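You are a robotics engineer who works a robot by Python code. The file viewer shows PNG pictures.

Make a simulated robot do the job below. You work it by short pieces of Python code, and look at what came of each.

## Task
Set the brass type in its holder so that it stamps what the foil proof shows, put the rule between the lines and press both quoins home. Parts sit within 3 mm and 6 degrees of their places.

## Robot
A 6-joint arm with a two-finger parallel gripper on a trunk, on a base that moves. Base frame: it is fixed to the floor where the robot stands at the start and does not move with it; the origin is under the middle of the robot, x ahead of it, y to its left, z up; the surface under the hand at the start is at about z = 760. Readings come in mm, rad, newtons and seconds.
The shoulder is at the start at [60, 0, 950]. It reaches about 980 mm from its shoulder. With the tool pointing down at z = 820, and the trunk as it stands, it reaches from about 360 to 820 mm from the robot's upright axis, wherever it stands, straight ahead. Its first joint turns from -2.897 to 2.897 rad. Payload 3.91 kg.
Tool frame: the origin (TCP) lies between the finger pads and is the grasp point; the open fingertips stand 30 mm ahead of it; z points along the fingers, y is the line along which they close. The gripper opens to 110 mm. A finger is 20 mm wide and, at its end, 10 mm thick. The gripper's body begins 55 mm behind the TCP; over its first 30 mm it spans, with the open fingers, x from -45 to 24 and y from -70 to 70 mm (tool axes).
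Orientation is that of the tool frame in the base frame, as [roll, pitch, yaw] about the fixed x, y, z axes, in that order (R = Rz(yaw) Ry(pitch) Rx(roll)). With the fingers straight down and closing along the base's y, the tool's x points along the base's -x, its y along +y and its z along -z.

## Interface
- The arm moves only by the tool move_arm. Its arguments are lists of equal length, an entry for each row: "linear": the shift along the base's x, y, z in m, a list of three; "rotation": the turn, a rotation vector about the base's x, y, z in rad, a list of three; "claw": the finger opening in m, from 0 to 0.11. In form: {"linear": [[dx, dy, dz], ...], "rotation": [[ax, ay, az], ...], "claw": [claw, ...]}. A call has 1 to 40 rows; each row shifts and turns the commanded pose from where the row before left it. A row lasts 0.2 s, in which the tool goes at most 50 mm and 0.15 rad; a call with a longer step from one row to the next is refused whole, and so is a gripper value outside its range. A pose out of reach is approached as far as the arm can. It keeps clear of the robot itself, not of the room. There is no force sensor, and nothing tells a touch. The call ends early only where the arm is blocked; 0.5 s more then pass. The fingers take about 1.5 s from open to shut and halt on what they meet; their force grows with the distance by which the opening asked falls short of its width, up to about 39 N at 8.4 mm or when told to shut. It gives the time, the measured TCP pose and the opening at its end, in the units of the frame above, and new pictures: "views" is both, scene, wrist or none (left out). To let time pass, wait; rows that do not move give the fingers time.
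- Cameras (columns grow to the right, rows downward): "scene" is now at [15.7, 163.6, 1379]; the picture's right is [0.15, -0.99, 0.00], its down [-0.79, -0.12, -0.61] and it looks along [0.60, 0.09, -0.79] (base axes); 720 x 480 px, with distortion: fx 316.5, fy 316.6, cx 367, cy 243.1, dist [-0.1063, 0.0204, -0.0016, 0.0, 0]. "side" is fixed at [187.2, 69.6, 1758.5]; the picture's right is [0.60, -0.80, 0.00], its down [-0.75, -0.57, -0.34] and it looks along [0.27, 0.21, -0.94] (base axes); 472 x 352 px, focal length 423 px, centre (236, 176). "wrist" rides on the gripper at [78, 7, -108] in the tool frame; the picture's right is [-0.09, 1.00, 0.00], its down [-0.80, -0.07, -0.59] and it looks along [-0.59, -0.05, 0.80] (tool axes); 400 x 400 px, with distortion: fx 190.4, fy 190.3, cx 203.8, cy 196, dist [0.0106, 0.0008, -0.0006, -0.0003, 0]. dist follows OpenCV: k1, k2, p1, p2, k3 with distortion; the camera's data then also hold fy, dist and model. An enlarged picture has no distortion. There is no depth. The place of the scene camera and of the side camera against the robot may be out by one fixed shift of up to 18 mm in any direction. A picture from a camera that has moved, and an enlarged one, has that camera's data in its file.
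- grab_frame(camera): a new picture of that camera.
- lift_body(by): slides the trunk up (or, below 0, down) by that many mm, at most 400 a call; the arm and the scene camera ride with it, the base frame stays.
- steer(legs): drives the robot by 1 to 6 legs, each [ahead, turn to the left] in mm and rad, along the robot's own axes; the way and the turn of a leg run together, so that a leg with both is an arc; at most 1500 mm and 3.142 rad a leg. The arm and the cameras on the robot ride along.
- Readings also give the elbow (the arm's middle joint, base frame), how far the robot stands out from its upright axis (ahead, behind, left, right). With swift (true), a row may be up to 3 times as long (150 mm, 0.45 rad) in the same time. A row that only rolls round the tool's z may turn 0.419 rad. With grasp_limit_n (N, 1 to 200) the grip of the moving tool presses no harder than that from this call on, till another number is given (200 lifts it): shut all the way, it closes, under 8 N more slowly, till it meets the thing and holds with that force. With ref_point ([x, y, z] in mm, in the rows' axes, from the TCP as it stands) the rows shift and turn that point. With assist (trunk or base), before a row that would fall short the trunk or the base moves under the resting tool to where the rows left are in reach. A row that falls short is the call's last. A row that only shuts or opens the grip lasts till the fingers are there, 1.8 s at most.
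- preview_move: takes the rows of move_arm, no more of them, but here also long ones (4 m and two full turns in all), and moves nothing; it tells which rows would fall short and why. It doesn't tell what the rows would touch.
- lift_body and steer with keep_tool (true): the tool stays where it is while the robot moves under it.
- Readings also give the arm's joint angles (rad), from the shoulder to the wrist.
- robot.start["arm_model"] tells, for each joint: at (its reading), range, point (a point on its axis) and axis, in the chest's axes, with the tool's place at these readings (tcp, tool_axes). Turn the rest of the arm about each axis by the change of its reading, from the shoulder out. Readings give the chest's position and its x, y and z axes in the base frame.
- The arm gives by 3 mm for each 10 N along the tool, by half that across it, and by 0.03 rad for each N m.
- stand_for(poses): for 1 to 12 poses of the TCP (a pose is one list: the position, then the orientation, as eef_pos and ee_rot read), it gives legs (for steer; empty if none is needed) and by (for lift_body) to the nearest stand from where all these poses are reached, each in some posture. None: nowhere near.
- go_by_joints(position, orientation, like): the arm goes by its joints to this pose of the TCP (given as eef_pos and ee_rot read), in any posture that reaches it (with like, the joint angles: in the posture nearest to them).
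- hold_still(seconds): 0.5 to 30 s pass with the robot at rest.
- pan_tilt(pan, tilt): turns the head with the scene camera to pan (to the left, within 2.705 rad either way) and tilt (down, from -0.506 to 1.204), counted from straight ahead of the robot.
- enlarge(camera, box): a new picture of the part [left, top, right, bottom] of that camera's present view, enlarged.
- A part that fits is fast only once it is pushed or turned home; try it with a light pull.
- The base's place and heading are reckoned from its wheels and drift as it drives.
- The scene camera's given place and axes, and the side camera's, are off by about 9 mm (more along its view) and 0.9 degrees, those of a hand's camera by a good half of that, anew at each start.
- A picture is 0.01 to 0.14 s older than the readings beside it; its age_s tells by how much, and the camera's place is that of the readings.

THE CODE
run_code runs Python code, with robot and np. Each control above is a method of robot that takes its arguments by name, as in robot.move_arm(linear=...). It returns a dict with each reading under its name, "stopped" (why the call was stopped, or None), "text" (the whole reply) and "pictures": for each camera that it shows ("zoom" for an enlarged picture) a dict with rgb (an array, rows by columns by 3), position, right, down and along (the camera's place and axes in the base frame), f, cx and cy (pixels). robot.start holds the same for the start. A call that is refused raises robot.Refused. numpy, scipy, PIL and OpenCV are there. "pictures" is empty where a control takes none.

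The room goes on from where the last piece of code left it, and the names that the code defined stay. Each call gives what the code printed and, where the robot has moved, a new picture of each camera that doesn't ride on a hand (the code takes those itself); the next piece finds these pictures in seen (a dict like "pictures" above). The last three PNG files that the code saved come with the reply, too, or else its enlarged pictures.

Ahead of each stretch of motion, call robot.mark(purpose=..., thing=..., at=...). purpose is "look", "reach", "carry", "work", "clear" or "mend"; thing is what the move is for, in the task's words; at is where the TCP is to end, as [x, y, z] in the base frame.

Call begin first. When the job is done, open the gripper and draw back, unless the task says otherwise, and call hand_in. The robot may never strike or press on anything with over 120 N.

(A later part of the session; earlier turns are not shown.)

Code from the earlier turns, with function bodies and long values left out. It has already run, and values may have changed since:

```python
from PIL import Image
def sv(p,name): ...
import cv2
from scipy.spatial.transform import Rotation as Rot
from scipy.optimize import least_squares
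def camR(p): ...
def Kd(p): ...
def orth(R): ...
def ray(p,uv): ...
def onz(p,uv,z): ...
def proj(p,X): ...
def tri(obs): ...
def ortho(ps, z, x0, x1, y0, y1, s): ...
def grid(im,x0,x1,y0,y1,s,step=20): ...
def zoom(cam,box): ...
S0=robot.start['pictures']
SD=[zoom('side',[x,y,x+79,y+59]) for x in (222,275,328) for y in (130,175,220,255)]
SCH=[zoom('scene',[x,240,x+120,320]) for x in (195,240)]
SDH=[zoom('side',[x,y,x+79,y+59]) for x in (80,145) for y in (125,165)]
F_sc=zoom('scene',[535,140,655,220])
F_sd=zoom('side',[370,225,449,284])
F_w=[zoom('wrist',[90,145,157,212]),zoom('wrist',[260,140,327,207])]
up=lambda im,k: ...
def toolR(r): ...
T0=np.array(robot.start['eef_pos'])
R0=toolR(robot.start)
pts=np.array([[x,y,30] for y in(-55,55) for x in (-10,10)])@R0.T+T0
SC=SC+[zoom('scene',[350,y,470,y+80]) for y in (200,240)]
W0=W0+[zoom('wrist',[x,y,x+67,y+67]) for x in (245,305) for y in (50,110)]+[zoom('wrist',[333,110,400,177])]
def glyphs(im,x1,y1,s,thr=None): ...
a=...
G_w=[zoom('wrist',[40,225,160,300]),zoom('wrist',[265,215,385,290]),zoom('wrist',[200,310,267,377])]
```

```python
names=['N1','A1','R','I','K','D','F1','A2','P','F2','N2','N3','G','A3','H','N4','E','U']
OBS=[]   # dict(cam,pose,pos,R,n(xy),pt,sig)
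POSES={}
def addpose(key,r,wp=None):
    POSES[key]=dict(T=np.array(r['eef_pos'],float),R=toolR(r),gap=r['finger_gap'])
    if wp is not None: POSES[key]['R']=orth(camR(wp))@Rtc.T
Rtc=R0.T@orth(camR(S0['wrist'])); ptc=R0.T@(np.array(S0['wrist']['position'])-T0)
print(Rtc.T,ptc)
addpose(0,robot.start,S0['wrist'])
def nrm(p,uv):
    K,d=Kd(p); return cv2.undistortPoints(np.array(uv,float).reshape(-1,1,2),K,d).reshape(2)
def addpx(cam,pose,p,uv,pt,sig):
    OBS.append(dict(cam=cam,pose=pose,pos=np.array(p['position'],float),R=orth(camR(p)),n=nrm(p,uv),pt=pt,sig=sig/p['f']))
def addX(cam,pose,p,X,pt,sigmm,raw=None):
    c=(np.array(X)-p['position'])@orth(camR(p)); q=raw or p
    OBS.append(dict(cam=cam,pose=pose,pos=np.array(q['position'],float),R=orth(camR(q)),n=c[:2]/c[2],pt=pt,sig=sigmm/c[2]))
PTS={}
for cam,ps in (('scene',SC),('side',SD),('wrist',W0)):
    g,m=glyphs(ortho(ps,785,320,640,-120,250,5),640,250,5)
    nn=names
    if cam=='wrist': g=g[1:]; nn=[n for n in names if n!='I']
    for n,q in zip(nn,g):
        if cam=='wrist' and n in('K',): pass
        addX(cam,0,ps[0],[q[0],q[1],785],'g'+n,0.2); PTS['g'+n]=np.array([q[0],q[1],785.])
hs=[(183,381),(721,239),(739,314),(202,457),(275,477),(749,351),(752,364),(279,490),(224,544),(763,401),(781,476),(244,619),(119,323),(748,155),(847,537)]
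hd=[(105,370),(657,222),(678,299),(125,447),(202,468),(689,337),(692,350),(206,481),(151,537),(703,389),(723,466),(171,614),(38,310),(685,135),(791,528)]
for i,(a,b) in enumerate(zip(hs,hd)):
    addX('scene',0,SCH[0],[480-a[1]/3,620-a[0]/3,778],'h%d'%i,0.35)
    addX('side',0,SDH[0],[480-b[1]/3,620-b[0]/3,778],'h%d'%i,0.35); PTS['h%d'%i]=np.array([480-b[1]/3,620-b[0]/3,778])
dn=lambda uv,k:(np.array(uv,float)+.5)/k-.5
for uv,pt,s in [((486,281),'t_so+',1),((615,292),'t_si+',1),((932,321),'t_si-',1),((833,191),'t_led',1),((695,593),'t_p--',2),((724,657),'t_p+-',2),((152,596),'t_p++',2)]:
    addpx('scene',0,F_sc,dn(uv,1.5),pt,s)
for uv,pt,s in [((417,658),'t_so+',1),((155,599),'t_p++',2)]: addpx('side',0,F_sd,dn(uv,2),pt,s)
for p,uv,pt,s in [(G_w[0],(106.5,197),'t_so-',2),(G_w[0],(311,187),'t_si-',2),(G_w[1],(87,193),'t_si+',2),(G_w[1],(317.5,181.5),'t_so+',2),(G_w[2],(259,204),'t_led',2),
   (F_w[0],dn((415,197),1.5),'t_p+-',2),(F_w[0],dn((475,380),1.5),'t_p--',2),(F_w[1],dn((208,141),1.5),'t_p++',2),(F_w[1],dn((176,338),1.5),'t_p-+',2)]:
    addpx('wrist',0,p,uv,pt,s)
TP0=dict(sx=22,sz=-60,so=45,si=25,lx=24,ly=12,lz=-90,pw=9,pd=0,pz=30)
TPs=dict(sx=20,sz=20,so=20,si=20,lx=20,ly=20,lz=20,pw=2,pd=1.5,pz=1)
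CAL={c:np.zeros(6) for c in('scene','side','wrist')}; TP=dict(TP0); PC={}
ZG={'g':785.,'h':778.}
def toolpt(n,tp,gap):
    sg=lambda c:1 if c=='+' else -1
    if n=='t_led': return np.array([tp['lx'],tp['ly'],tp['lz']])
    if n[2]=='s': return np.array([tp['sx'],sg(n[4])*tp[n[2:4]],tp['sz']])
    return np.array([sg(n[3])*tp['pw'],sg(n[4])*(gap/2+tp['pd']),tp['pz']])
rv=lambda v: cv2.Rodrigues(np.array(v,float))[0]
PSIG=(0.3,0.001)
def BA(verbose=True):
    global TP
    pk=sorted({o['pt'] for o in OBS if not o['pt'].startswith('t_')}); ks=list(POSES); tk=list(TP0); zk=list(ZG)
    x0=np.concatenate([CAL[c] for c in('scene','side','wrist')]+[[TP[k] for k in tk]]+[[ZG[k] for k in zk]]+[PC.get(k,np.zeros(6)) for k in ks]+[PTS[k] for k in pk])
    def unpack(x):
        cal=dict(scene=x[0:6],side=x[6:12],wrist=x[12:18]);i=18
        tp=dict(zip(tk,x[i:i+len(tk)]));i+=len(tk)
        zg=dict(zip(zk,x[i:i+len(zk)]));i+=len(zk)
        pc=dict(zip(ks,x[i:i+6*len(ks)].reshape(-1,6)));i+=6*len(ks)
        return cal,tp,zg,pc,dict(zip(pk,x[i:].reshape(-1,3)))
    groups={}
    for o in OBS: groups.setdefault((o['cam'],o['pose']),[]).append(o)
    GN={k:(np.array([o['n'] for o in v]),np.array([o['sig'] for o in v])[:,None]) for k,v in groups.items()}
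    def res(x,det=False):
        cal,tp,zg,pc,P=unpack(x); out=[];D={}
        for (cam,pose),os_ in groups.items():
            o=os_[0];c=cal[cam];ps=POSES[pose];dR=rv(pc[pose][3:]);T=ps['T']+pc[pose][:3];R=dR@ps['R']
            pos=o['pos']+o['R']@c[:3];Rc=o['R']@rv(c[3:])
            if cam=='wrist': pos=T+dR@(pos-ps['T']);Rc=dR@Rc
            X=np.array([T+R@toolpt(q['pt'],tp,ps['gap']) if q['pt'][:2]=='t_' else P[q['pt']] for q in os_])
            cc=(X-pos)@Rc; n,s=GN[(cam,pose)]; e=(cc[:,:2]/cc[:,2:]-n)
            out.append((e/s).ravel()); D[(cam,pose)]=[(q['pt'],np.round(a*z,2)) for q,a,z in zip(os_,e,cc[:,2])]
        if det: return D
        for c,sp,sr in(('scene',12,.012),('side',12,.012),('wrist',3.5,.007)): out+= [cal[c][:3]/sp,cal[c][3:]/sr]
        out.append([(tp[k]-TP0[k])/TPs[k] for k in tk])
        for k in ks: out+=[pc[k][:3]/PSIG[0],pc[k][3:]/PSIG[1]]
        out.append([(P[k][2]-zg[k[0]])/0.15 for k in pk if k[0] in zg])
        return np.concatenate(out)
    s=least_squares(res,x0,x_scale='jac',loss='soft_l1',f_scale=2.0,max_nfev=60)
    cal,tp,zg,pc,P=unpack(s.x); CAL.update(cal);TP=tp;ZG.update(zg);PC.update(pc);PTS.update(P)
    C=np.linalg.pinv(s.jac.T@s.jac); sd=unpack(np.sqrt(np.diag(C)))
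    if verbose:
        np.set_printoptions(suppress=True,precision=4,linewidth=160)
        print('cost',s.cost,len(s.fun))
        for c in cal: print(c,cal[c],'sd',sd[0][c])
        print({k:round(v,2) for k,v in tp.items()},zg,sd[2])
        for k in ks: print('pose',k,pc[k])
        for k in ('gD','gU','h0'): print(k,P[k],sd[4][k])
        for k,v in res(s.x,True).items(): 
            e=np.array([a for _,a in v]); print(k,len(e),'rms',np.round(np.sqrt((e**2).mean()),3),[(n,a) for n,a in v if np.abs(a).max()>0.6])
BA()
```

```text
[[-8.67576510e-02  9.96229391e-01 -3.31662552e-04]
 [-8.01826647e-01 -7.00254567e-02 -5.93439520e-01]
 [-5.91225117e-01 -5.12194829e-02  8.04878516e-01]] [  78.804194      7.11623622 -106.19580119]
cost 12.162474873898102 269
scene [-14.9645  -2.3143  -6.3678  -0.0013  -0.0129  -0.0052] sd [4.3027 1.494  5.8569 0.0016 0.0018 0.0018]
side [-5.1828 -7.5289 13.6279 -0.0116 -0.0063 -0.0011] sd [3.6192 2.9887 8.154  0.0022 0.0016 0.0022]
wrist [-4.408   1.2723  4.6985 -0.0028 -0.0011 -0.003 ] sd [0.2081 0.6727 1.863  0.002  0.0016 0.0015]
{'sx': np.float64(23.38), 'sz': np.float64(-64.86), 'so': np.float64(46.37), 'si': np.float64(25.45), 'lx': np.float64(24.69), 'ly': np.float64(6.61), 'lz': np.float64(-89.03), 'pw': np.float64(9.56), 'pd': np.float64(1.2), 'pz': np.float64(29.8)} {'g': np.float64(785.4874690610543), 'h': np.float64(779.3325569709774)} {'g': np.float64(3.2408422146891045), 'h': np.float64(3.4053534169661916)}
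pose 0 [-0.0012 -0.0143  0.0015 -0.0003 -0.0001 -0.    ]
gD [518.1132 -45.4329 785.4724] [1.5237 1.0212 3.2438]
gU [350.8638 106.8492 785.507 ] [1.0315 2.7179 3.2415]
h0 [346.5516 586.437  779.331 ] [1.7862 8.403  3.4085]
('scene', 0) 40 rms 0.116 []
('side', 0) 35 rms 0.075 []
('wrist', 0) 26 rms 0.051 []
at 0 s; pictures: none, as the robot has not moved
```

```python
def fix(p,cam,pose=None,r=None):
    q=dict(p); c=CAL[cam]; R=orth(camR(p)); pos=np.array(p['position'],float)+R@c[:3]; Rc=R@rv(c[3:])
    if cam=='wrist' and pose in PC:
        dR=rv(PC[pose][3:]); T=POSES[pose]['T']; pos=T+PC[pose][:3]+dR@(pos-T); Rc=dR@Rc
    q['position']=pos;q['right'],q['down'],q['along']=Rc.T; q['raw']=p
    return q
FX=lambda ps,cam,pose=None:[fix(p,cam,pose) for p in ps]
sc,sd,w0=FX(SC,'scene'),FX(SD,'side'),FX(W0,'wrist',0)
def patch(ps,c,z,h=24,s=8): return ortho(ps,z,c[0]-h,c[0]+h,c[1]-h,c[1]+h,s)
rows=[]
for ps in (sd,sc,w0):
    rows.append(np.hstack([patch(ps,c,784.5) for c in (PTS['gU'],PTS['gN4'],PTS['gD'],[405,-8])]))
Image.fromarray(np.clip(np.vstack(rows)*1.5,0,255).astype(np.uint8)).save('a.png')
for n in names: print(n,PTS['g'+n].round(1))
for i in range(15): print(i,PTS['h%d'%i].round(1))
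```

```text
N1 [593.4 -53.  785.5]
A1 [565.6  16.5 785.5]
R [539.5 109.9 785.5]
I [535.8  67.2 785.5]
K [518.3 216.  785.5]
D [518.1 -45.4 785.5]
F1 [515.7  16.  785.5]
A2 [492.4  50.1 785.5]
P [489.9  95.9 785.5]
F2 [477.4 141.2 785.5]
N2 [477.7 -50.5 785.5]
N3 [456.  -12.8 785.5]
G [439.8 -58.5 785.5]
A3 [420.9  46.2 785.5]
H [412.7 194.3 785.5]
N4 [383.9 125.6 785.5]
E [359.4 169.2 785.4]
U [350.9 106.8 785.5]
0 [346.6 586.4 779.3]
1 [395.7 405.2 779.3]
2 [370.5 398.6 779.3]
3 [321.2 579.9 779.3]
4 [314.5 554.8 779.3]
5 [358.1 395.  779.3]
6 [353.8 394.  779.3]
7 [310.2 553.5 779.3]
8 [291.8 571.8 779.3]
9 [341.2 390.3 779.3]
10 [316.  383.8 779.3]
11 [266.6 565.  779.3]
12 [366.  608.3 779.3]
13 [424.1 396.2 779.3]
14 [295.7 361.4 779.3]
at 0 s; pictures: a.png
```

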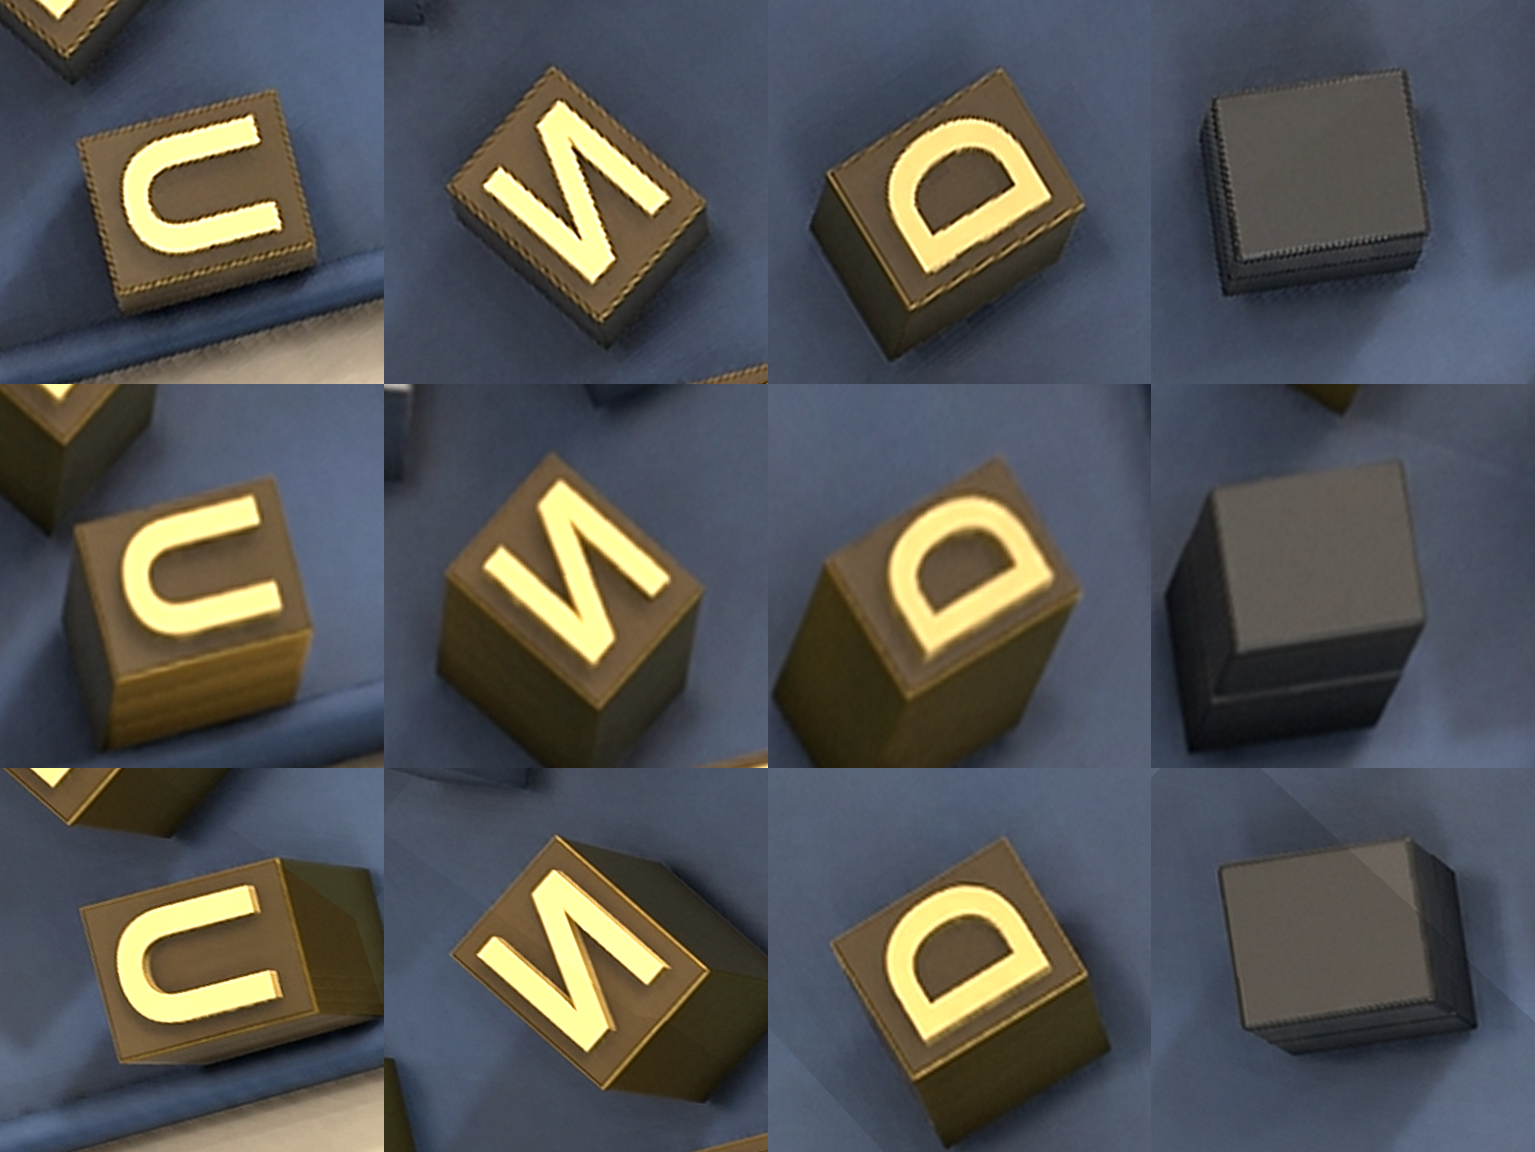

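```python
from scipy.ndimage import map_coordinates, gaussian_filter
def boxpts(c,yaw,L,w,z0,z1):
    u=np.array([np.cos(yaw),np.sin(yaw)]);v=np.array([-u[1],u[0]])
    q=[np.array(c[:2])+a*L/2*u+b*w/2*v for a,b in((1,1),(-1,1),(-1,-1),(1,-1))]
    return np.array([[*p,z1] for p in q]+[[*p,z0] for p in q])
BF=[(0,1,2,3),(7,6,5,4),(0,4,5,1),(1,5,6,2),(2,6,7,3),(3,7,4,0)]
def boxedges(V,o,sil=True):
    c=V.mean(0);E={}
    for f in BF:
        m=V[list(f)].mean(0); fr=np.dot(m-c,o-m)>0
        for a,b in zip(f,f[1:]+f[:1]): E.setdefault(tuple(sorted((a,b))),[]).append(fr)
    return [e for e,v in E.items() if (sum(v)==1 if sil else sum(v)>=1)]
def bestview(ps,X,margin=4):
    b=None
    for p in ps:
        if ((np.array(X).reshape(-1,3)-p['position'])@p['along']).min()<=0: continue
        uv=proj(p,X);h,w=p['rgb'].shape[:2]
        m=min(uv[:,0].min(),w-1-uv[:,0].max(),uv[:,1].min(),h-1-uv[:,1].max())
        if m>margin and(b is None or m>b[0]): b=(m,p)
    return b and b[1]
def feat(p,mode):
    k='_f'+mode
    if k not in p:
        f=p['rgb'].astype(np.float32)
        if mode=='rb': f=np.clip((f[...,0]-f[...,2])/(f[...,0]+f[...,2]+10),-.3,.3)[...,None]*200
        elif mode=='log': f=np.log(f+15)*60
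        p[k]=cv2.GaussianBlur(f,(0,0),0.8).reshape(f.shape)
    return p[k]
def edgesearch(ps,A,B,rng,mode,n=None,t0=.15,t1=.85,sign=0,cen=None,thr=1.5):
    out=[];Ln=np.linalg.norm(B-A); n=n or max(3,int(Ln/2.5))
    for t in np.linspace(t0,t1,n):
        X=A+(B-A)*t; p=bestview(ps,X,8)
        if p is None: continue
        uv=proj(p,[X,X+(B-A)/Ln*0.7]); d=uv[1]-uv[0]; 
        sc_=p['f']/((X-p['position'])@p['along'])
        if np.linalg.norm(d)<0.7*sc_*0.15: continue
        e=d/np.linalg.norm(d); nn=np.array([-e[1],e[0]])
        if cen is not None and (uv[0]-proj(p,cen)[0])@nn<0: nn=-nn
        ss=np.arange(-rng*sc_-1,rng*sc_+1.01,0.25)
        F=feat(p,mode); pr=0
        for k in(-1,0,1):
            q=uv[0]+k*d+ss[:,None]*nn
            pr=pr+np.array([map_coordinates(F[...,c],[q[:,1],q[:,0]],order=1,mode='nearest') for c in range(F.shape[2])]).T/3
        g=(pr[4:]-pr[:-4]); g=np.linalg.norm(g,axis=1)/np.sqrt(g.shape[1]) if sign==0 else sign*g.mean(1)
        if len(g)<3: continue
        i=int(np.argmax(g))
        if i==0 or i==len(g)-1 or g[i]<thr: continue
        lo=i
        while lo>0 and g[lo-1]>0.6*g[i]: lo-=1
        hi=i
        while hi<len(g)-1 and g[hi+1]>0.6*g[i]: hi+=1
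        ww=g[lo:hi+1]-0.6*g[i]; s=(ss[2:-2][lo:hi+1]*ww).sum()/ww.sum()
        out.append((p,t,uv[0]+s*nn,nn,sc_))
    return out
def fitbox(views,x0,free,mode='rb',sil=True,rngs=(2,1,.6),sign=-1,prior=None):
    x=np.array(x0,float);free=list(free)
    mk=lambda x:boxpts(x[:2],x[2],x[3],x[4],x[5],x[6])
    for rng in rngs:
        V=mk(x);M=[]
        for ps in views:
            for a,b in boxedges(V,ps[0]['position'],sil):
                M+=[(a,b,m) for m in edgesearch(ps,V[a],V[b],rng,mode,sign=sign,cen=V.mean(0))]
        def res(y):
            z=x.copy();z[free]=y;V=mk(z)
            r=[(proj(m[0],V[a]+(V[b]-V[a])*m[1])[0]-m[2])@m[3]/m[4] for a,b,m in M]
            return np.r_[r,(y-np.array(x0)[free])*0.02]
        s=least_squares(res,x[free],loss='cauchy',f_scale=0.15); x[free]=s.x
    return x,np.median(np.abs(s.fun)),len(M)
# up direction of each letter (deg, base yaw), first guess from the top view
up0=dict(N1=33,A1=-146,R=12,I=10,K=168,D=-58,F1=20,A2=102,P=10,F2=-22,N2=80,N3=-30,G=-81,A3=130,H=77,N4=43,E=12,U=-76)
BOX={}
for n in names:
    g=PTS['g'+n]; best=None
    x,e,k=fitbox([sd,sc,w0] if n not in('I',) else [sd,sc],[g[0],g[1],np.radians(up0[n]),25.2,12 if n=='I' else 20,763,784.3],range(7),rngs=(3,2,1,.6))
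    BOX[n]=x; print(n,x[:2].round(2),np.degrees(x[2]).round(1),x[3:].round(2),round(e,3),k,(x[:2]-g[:2]).round(1))
```

```text
N1 [593.68 -53.13] 38.6 [ 25.47  19.96 762.89 783.87] 0.091 149 [ 0.3 -0.2]
A1 [565.14  16.09] -145.0 [ 25.26  20.82 762.9  783.7 ] 0.095 156 [-0.4 -0.4]
R [538.49 110.55] 14.7 [ 25.16  19.69 763.27 784.21] 0.071 150 [-1.   0.7]
I [536.32  66.93] 13.0 [ 25.26  11.53 762.37 783.35] 0.066 85 [ 0.5 -0.3]
K [517.92 214.27] 168.1 [ 25.32  19.92 763.09 784.18] 0.051 148 [-0.4 -1.8]
D [519.1  -45.11] -58.8 [ 25.15  19.87 762.71 783.62] 0.101 150 [1.  0.3]
F1 [515.71  16.01] 23.5 [ 25.38  21.82 763.19 784.18] 0.068 152 [-0.  0.]
A2 [491.99  50.74] 106.8 [ 25.28  20.55 763.25 784.66] 0.083 150 [-0.4  0.6]
P [487.8   96.69] 13.0 [ 25.05  19.71 763.37 784.51] 0.049 150 [-2.1  0.8]
F2 [478.13 142.47] -21.9 [ 25.39  19.42 762.99 783.65] 0.07 119 [0.8 1.2]
N2 [477.8  -50.53] 80.5 [ 25.54  19.84 762.79 784.15] 0.074 140 [ 0.1 -0. ]
N3 [456.26 -12.68] -31.8 [ 25.51  19.84 762.85 783.76] 0.093 142 [0.3 0.1]
G [440.14 -58.72] -79.0 [ 25.32  21.11 762.8  784.09] 0.087 151 [ 0.3 -0.2]
A3 [420.41  46.68] 130.6 [ 25.45  20.69 763.4  784.72] 0.066 154 [-0.5  0.5]
H [412.74 194.31] 74.3 [ 25.56  19.95 763.06 783.8 ] 0.072 142 [0.1 0.1]
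N4 [383.8  125.67] 48.7 [ 25.31  19.8  763.27 784.37] 0.107 146 [-0.1  0. ]
E [358.88 170.61] 13.3 [ 25.45  19.85 763.17 784.6 ] 0.077 130 [-0.5  1.4]
U [351.07 106.48] -75.5 [ 25.71  19.96 763.64 783.83] 0.079 139 [ 0.2 -0.4]
at 0 s; pictures: none, as the robot has not moved
```

```python
g=PTS['gF2'];BOX['F2'],e,k=fitbox([sd,sc,w0],[g[0],g[1],np.radians(-25),25.3,21.8,763,784.],range(7),rngs=(1.5,1,.6));print(BOX['F2'],e)
def drawbox(im,p,x,x1,y1,s,z,col=(0,255,0)):
    V=boxpts(x[:2],*x[2:]);o=p['position'];Q=o+(V-o)*((z-o[2])/(V[:,2]-o[2]))[:,None]
    for a,b in boxedges(V,o,False):
        cv2.line(im,tuple(int(round(16*t)) for t in((y1-Q[a,1])*s,(x1-Q[a,0])*s)),tuple(int(round(16*t)) for t in((y1-Q[b,1])*s,(x1-Q[b,0])*s)),col,1,cv2.LINE_AA,4)
ims=[]
for ps in (sd,sc,w0):
    a=np.hstack([ortho(ps,784,385,455,105,175,7),ortho(ps,784,365,435,-85,15,7)]); ims.append(a)
Image.fromarray(np.clip(np.vstack(ims)*1.6,0,255).astype(np.uint8)).save('a.png')
```

```text
[477.5289 141.2595  -0.3897  25.3209  21.9618 763.0896 783.817 ] 0.0884996771365002
at 0 s; pictures: a.png
```

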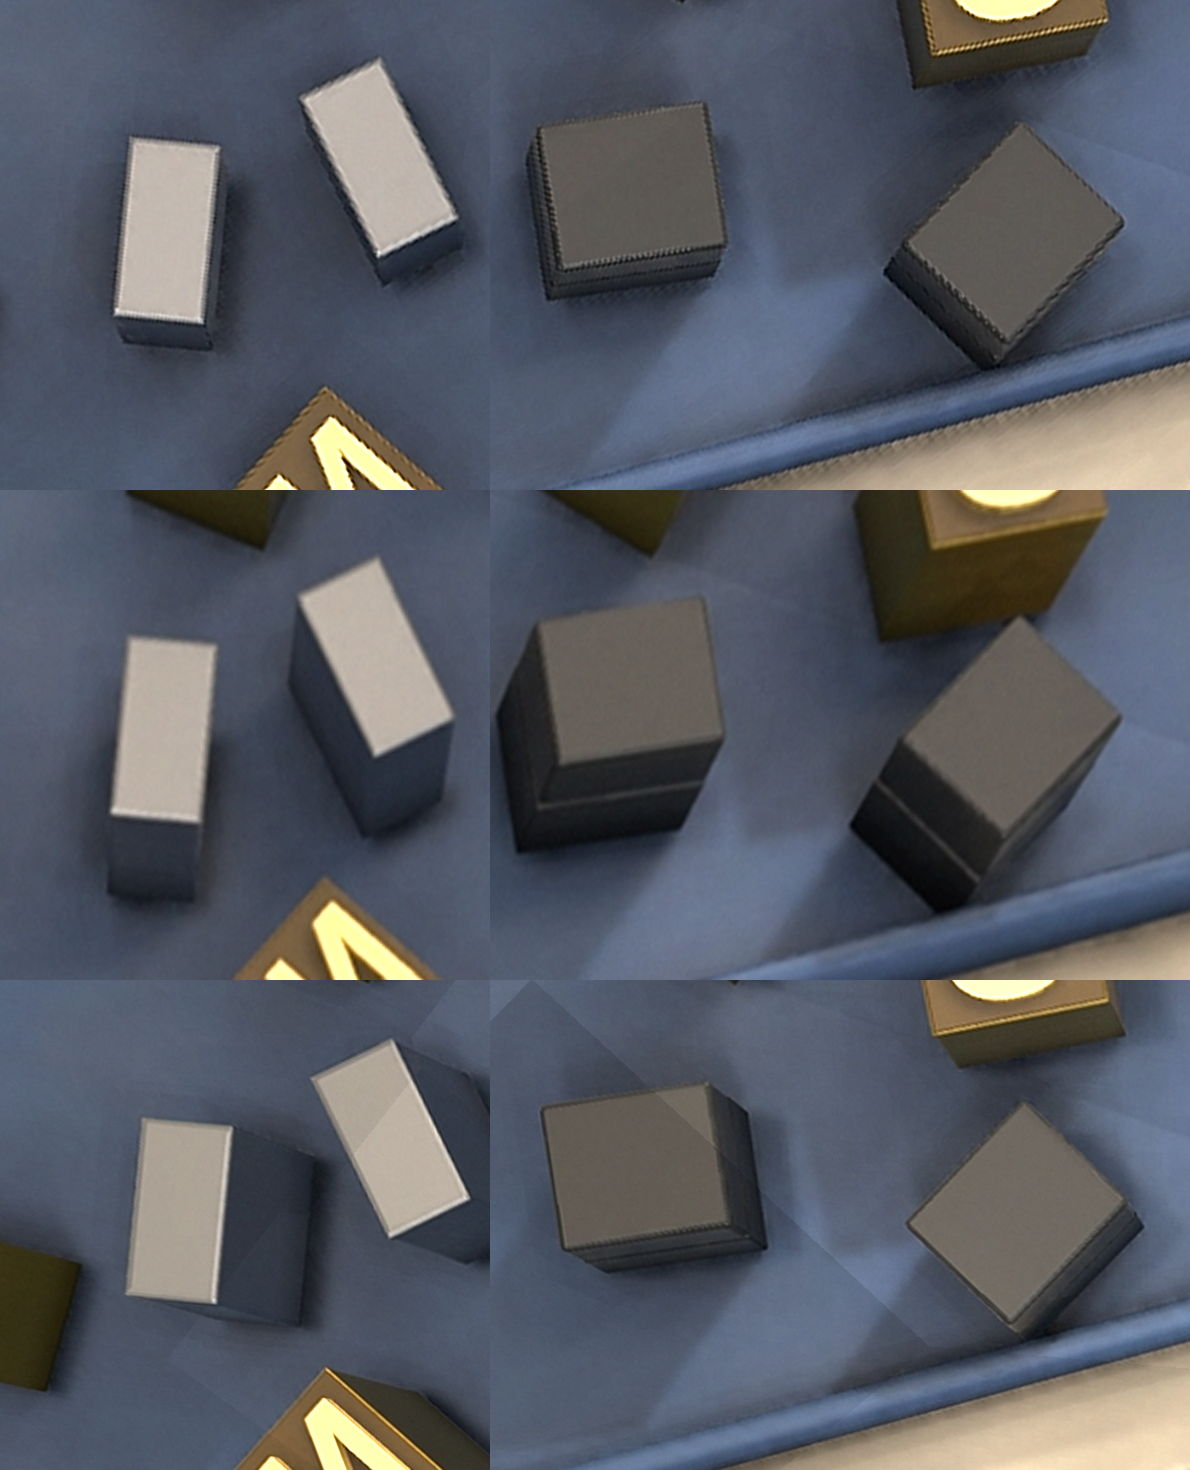

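```python
def fitrect(views,x0,free=(0,1,2,3,4,5),mode='log',rngs=(2,1,.6),sign=0,edges=range(4),t0=.15,t1=.85,n=None):
    # x: cx,cy,yaw,L,w,z
    x=np.array(x0,float);free=list(free)
    mk=lambda x:boxpts(x[:2],x[2],x[3],x[4],x[5]-1,x[5])[:4]
    for rng in rngs:
        V=mk(x);M=[]
        for ps in views:
            for a in edges:
                b=(a+1)%4
                M+=[(a,b,m) for m in edgesearch(ps,V[a],V[b],rng,mode,sign=sign,cen=V.mean(0),t0=t0,t1=t1,n=n)]
        def res(y):
            z=x.copy();z[free]=y;V=mk(z)
            r=[(proj(m[0],V[a]+(V[b]-V[a])*m[1])[0]-m[2])@m[3]/m[4] for a,b,m in M]
            return np.r_[r,(y-np.array(x0)[free])*0.02]
        s=least_squares(res,x[free],loss='cauchy',f_scale=0.15); x[free]=s.x
    return x,np.median(np.abs(s.fun)),len(M)
ini=dict(S1=[422,151,-5,25.3,12.8,781],S2=[432,120.5,26,25.3,12.8,781],Q1=[408.5,-5,98,24,20.5,784],Q2=[401.5,-59.7,-48,24,20.5,784])
for n,x0 in ini.items():
    x0=list(x0);x0[2]=np.radians(x0[2])
    x,e,k=fitrect([sd,sc,w0],x0,sign=-1); print(n,x[:2].round(2),np.degrees(x[2]).round(1),x[3:].round(2),round(e,3),k)
    BOX[n]=np.r_[x[:5],763,x[5]]
sch,sdh=FX(SCH,'scene'),FX(SDH,'side')
HR={}
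for n,ids in (('up',[0,1,2,3]),('slot',[4,5,6,7]),('low',[8,9,10,11])):
    P=np.array([PTS['h%d'%i] for i in ids]);c=P.mean(0)
    x,e,k=fitrect([sch,sdh],[c[0],c[1],np.radians(15.15),np.linalg.norm(P[0]-P[3]),np.linalg.norm(P[0]-P[1]),c[2]],rngs=(1,.6))
    HR[n]=x;print(n,x[:2].round(2),np.degrees(x[2]).round(2),x[3:].round(2),round(e,3),k)
def orthoR(ps,c,yaw,z,hu,hv,s):
    # picture up = u (yaw), left = v
    if isinstance(ps,dict): ps=[ps]
    Rz=rv([0,0,-yaw]); qs=[]
    for p in ps:
        q=dict(p);q['position']=Rz@(p['position']-np.array([c[0],c[1],0]))
        for k in('right','down','along'): q[k]=Rz@p[k]
        qs.append(q)
    return ortho(qs,z,-hu,hu,-hv,hv,s)
c=(HR['up']+HR['low'])/2
Image.fromarray(np.vstack([orthoR(ps,c,c[2],c[5],55,110,6) for ps in (sch,sdh)])).save('a.png')
```

```text
S1 [422.72 151.46] -5.4 [ 25.55  12.8  781.18] 0.086 90
S2 [433.13 121.06] 25.9 [ 25.54  12.88 781.1 ] 0.045 90
Q1 [408.8   -5.34] 99.1 [ 23.51  20.26 782.54] 0.049 98
Q2 [402.26 -59.96] -43.3 [ 23.78  20.1  782.19] 0.077 92
up [358.54 492.74] 15.27 [ 26.44 187.98 779.24] 0.025 340
slot [334.18 474.59] 15.28 [  4.77 165.46 779.34] 0.055 276
low [303.99 477.88] 15.26 [ 26.47 188.04 779.19] 0.022 340
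at 0 s; pictures: a.png
```

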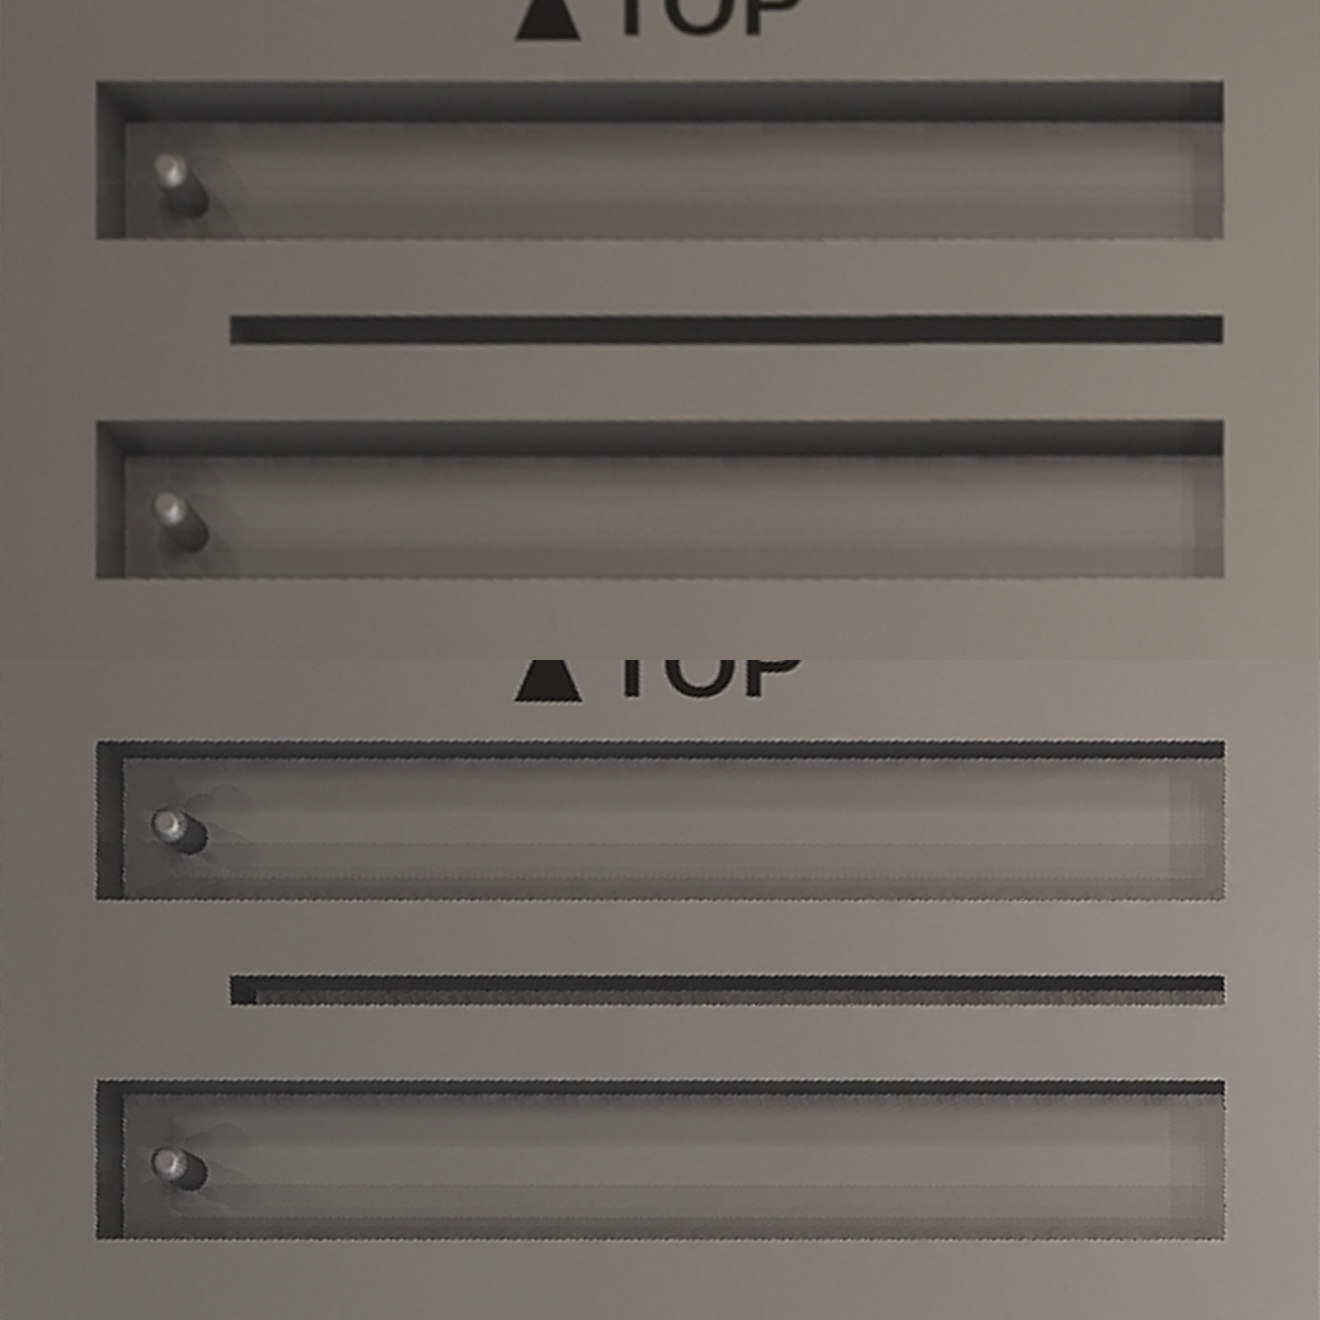

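```python
P_sc=fix(zoom('scene',[55,165,215,325]),'scene')
src=np.float32([[139,352],[309,30],[541,160],[474,443]]);dst=np.float32([[0,0],[900,0],[900,600],[0,600]])
Image.fromarray(cv2.warpPerspective(P_sc['rgb'],cv2.getPerspectiveTransform(src,dst),(900,600))).save('a.png')
print('card foot',onz(P_sc,[[541,160],[474,443]],761).round(0))
print('card top',tri([(P_sc,[309,30]),(fix(S0['side'],'side'),[46,16])]))
R_sc=FX([zoom('scene',[360,165,480,245])],'scene');R_sd=FX([zoom('side',[x,y,x+79,y+59]) for x,y in((270,120),(300,140))],'side')
Image.fromarray(np.vstack([orthoR(ps,[632,140],np.radians(14),784,40,110,6) for ps in (R_sc,R_sd)])).save('b.png')
def polydist(A,B):
    def sd_(P,Q):
        return min(-cv2.pointPolygonTest(Q.astype(np.float32),(float(x),float(y)),True) for a,b in zip(P,np.roll(P,-1,0)) for x,y in a+(b-a)*np.linspace(0,1,9)[:,None])
    return min(sd_(A,B),sd_(B,A))
def clear(n,off,gap=32,skip=()):
    x=BOX[n];u=np.array([np.cos(x[2]),np.sin(x[2])]);v=np.array([-u[1],u[0]]);out=[]
    for s in(1,-1):
        Fp=boxpts(x[:2]+s*u*(gap/2+5.5)+v*off,x[2],11,20,0,1)[:4,:2]
        out.append(min((round(polydist(Fp,boxpts(b[:2],*b[2:])[:4,:2]),1),m) for m,b in BOX.items() if m!=n and m not in skip))
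    return out
for n in BOX:
    if n in 'RPE':continue
    o=5.5 if BOX[n][4]<15 else 1.5
    print(n,clear(n,o),clear(n,-o))
Rd=lambda psi: rv([0,0,psi])@np.diag([-1.,1,-1])
def prev(T,psi):
    r=robot.preview_move(linear=[list((np.array(T)-T0)/1000)],rotation=[[0,0,psi]],claw=[0.11]); return r['text']
print(prev([351,106.5,804],np.radians(14.5)));print(prev([381,410,810],np.radians(105)));print(prev([281,560,810],np.radians(-75)))
```

```text
card foot [[494. 760. 761.]
 [211. 661. 761.]]
card top (array([468.6536, 862.9816, 930.4521]), [1.49, 1.49])
N1 [(49.5, 'A1'), (32.9, 'D')] [(52.5, 'A1'), (35.5, 'D')]
A1 [(7.3, 'F1'), (39.6, 'I')] [(4.8, 'F1'), (36.6, 'I')]
I [(16.8, 'R'), (9.6, 'A2')] [(26.1, 'A1'), (8.9, 'A2')]
K [(55.7, 'F2'), (65.2, 'F2')] [(58.7, 'F2'), (68.0, 'F2')]
D [(33.9, 'N2'), (13.8, 'N2')] [(31.6, 'N2'), (10.8, 'N2')]
F1 [(5.2, 'A1'), (17.9, 'A2')] [(3.9, 'A1'), (20.9, 'A2')]
A2 [(8.4, 'P'), (2.6, 'F1')] [(8.2, 'P'), (2.2, 'F1')]
F2 [(14.1, 'P'), (13.5, 'S2')] [(11.2, 'P'), (10.6, 'S2')]
N2 [(4.6, 'N3'), (10.0, 'G')] [(7.4, 'N3'), (13.0, 'G')]
N3 [(2.9, 'N2'), (9.6, 'Q1')] [(0.1, 'N2'), (7.6, 'Q1')]
G [(15.7, 'N2'), (10.1, 'N3')] [(18.3, 'N2'), (12.1, 'N3')]
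A3 [(40.0, 'S2'), (16.4, 'Q1')] [(37.3, 'S2'), (19.4, 'Q1')]
H [(47.4, 'E'), (7.2, 'S1')] [(49.0, 'S1'), (6.7, 'S1')]
N4 [(5.4, 'S1'), (-2.3, 'U')] [(5.4, 'S1'), (-0.6, 'U')]
U [(22.8, 'N4'), (10.1, 'N4')] [(25.3, 'N4'), (12.8, 'N4')]
S1 [(12.7, 'S2'), (12.9, 'N4')] [(1.7, 'S2'), (4.0, 'N4')]
S2 [(5.1, 'F2'), (5.4, 'N4')] [(5.1, 'F2'), (15.6, 'N4')]
Q1 [(11.0, 'A3'), (10.7, 'Q2')] [(8.7, 'A3'), (11.9, 'Q2')]
Q2 [(1.8, 'G'), (17.7, 'Q1')] [(4.2, 'G'), (20.7, 'Q1')]
every row is in reach
every row is in reach
every row is in reach
at 0 s; pictures: scene, side, a.png, b.png
```

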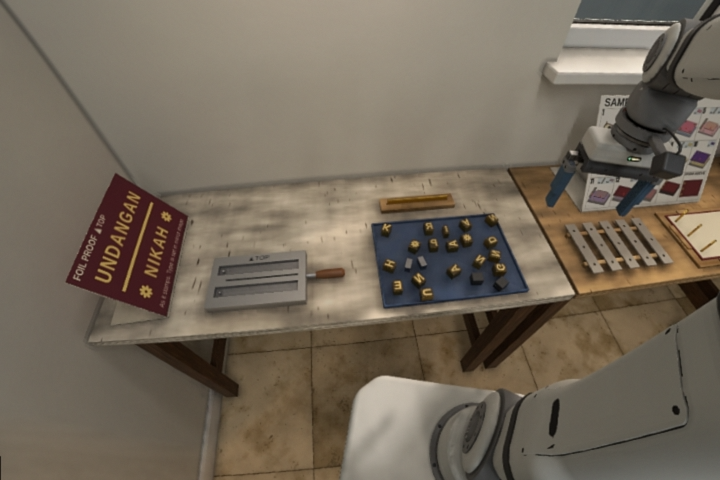

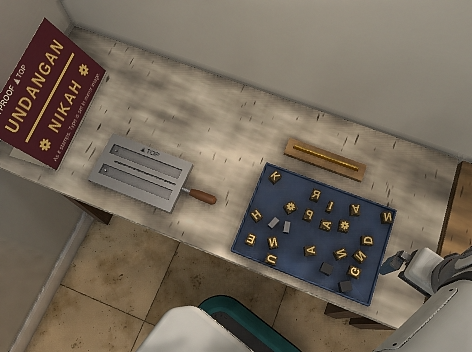

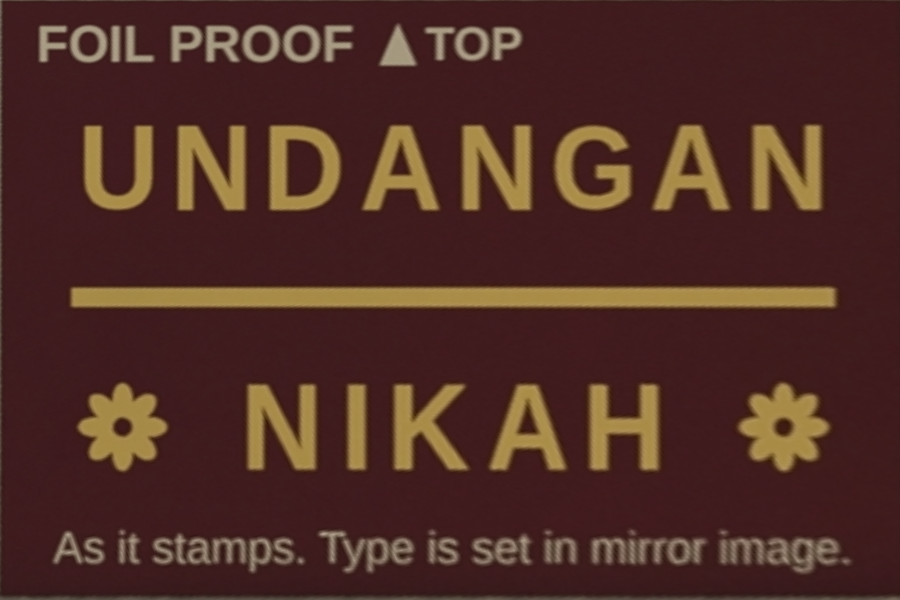

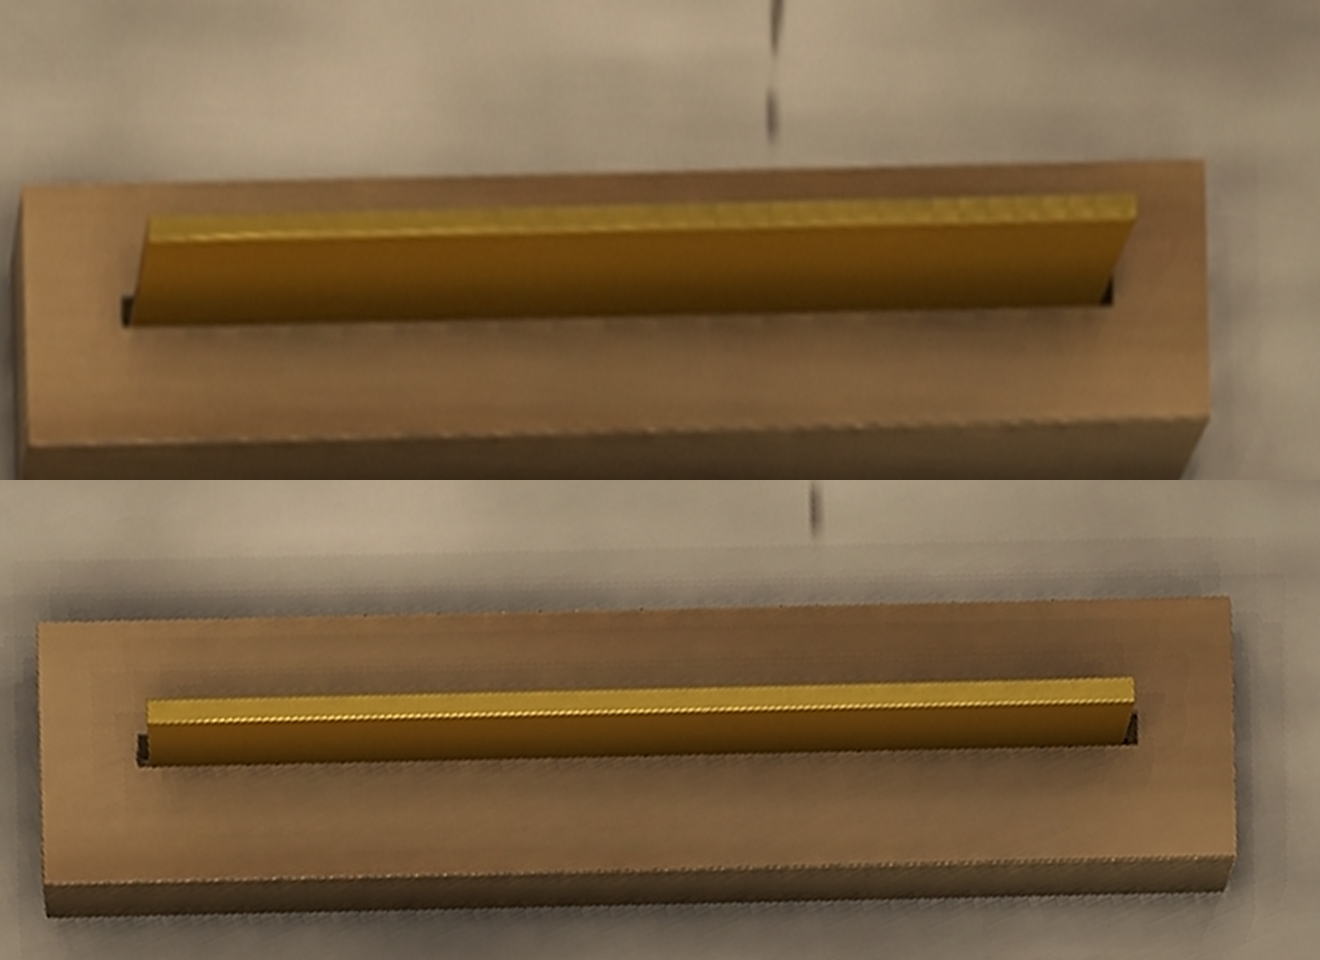

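```python
import time
ST=dict(T=T0.copy(),R=POSES[0]['R'].copy(),claw=110.,r=robot.start,k=0,psi=0.)
def psiof(R): return float(np.arctan2(-R[0,1],R[1,1]))
def send(Ts,Rs,claws,**kw):
    lin=[];rot=[];T=ST['T'];R=ST['R']
    for a,b in zip(Ts,Rs):
        lin.append([float(t) for t in (a-T)/1000]);rot.append([float(t) for t in Rot.from_matrix(b@R.T).as_rotvec()]);T,R=a,b
    r=robot.move_arm(linear=lin,rotation=rot,claw=[float(c)/1000 for c in claws],**kw)
    ST.update(T=np.array(T),R=R,claw=claws[-1],r=r)
    Rm=toolR(r)
    print('t',r['t'],'rows',len(lin),'pos',r['eef_pos'],'err',(np.array(r['eef_pos'])-T).round(2),'rot err',(Rot.from_matrix(Rm@R.T).as_rotvec()*1000).round(1),'gap',r['finger_gap'],'stop',r['stopped'],'chest',r['chest position'])
    return r
def curve(P,rad):
    P=[np.array(p,float) for p in P];out=[P[0]]
    for a,b,c in zip(P,P[1:],P[2:]):
        d1=min(rad,np.linalg.norm(b-a)*.6);d2=min(rad*2.5,np.linalg.norm(c-b)*.45)
        if np.linalg.norm(b-a)>np.linalg.norm(c-b): d1=min(rad*2.5,np.linalg.norm(b-a)*.45);d2=min(rad,np.linalg.norm(c-b)*.6)
        s=b+(a-b)/np.linalg.norm(a-b)*d1;e=b+(c-b)/np.linalg.norm(c-b)*d2
        out+=[(1-t)**2*s+2*t*(1-t)*b+t*t*e for t in np.linspace(0,1,20)]
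    out.append(P[-1]);out=np.array(out)
    s=np.r_[0,np.cumsum(np.linalg.norm(np.diff(out,axis=0),axis=1))]
    ss=np.linspace(0,s[-1],600)
    return np.array([np.interp(ss,s,out[:,i]) for i in range(3)]).T,ss
def plan(wps,psi,claw,rad=30,s0=0,s1=0,v0=12,v1=8,tilt=(0,0,0),vmax=46,cl0=0.,cl1=.8):
    # s0,s1: mm at the start/end of the way without turning
    P,ss=curve([ST['T']]+list(wps),rad);L=ss[-1]
    f=np.clip((ss-s0)/max(L-s0-s1,1e-6),0,1); f=0.5*f+0.5*(3*f*f-2*f**3)
    dpsi=psi-ST['psi']; e0=Rot.from_matrix(ST['R']@Rd(ST['psi']).T).as_rotvec()
    v=np.minimum(vmax,np.minimum(np.sqrt(v0**2+2*12*ss),np.sqrt(v1**2+2*9*(L-ss))))
    dt=np.maximum(np.diff(ss)/v[1:],np.abs(np.diff(f)*dpsi)/0.138);t=np.r_[0,np.cumsum(dt)]
    n=int(np.ceil(t[-1]));tt=np.linspace(0,t[-1],n+1)[1:]
    Ts=[np.array([np.interp(a,t,P[:,i]) for i in range(3)]) for a in tt];ff=np.interp(tt,t,f)
    Rs=[rv(e0*(1-a)+np.array(tilt)*a)@Rd(ST['psi']+dpsi*a) for a in ff]
    cl=[ST['claw']+(claw-ST['claw'])*np.clip((a/t[-1]-cl0)/(cl1-cl0),0,1) for a in tt]
    return Ts,Rs,cl
def go(wps,psi,claw,kw={},**k):
    Ts,Rs,cl=plan(wps,psi,claw,**k); r=send(Ts,Rs,cl,**kw); ST['psi']=psi; return r
def wz(X,size=100,wp=None):
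    # enlarged wrist pictures that cover the points X
    wp=wp or fix(robot.grab_frame(camera='wrist')['pictures']['wrist'],'wrist')
    X=np.array(X,float).reshape(-1,3); X=X[(X-wp['position'])@wp['along']>10]
    uv=proj(wp,X);uv=uv[(uv>2).all(1)&(uv<398).all(1)];out=[];m=size*.14
    while len(uv):
        a=uv[np.argmin(uv[:,1])]; near=uv[(np.abs(uv[:,0]-a[0])<size-2*m)&(uv[:,1]-a[1]<size-2*m)]
        x0=near[:,0].min(); near=near[near[:,0]<=x0+size-2*m]; c=(near.min(0)+near.max(0))/2
        b=np.clip(np.round(c-size/2),0,400-size).astype(int); out.append(zoom('wrist',[b[0],b[1],b[0]+size,b[1]+size]))
        uv=np.array([q for q in uv if not any((q==z).all() for z in near)]).reshape(-1,2)
    return out
def newpose():
    ST['k']+=1;r=robot.grab_frame(camera='wrist');wp=r['pictures']['wrist'];addpose(ST['k'],ST['r'],wp);WP[ST['k']]=wp
    return ST['k'],fix(wp,'wrist')
WP={};WZ={}
robot.mark(purpose='reach',thing='type U',at=[351,106,804])
r=go([[362,85,925]],np.radians(13),33,cl1=.95)
k,wp=newpose();WZ[k]=wz([PTS['g'+n] for n in names],wp=wp)
print(len(WZ[k]));print(POSES[k]['R'].T@(WP[k]['position']-POSES[k]['T']))
sv(wp,'a.png');Image.fromarray(ortho(FX(WZ[k],'wrist'),785.5,320,640,-120,250,3)).save('b.png')
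```

```text
t 2.3 rows 9 pos [361.2, 85.1, 925.3] err [-0.8  0.1  0.3] rot err [-4.2 -2.   0.7] gap 33.3 stop None chest [0.6, -0.1, 949.6]
5
[  78.9772    4.8791 -107.2094]
at 2 s; pictures: scene, side, a.png, b.png
```

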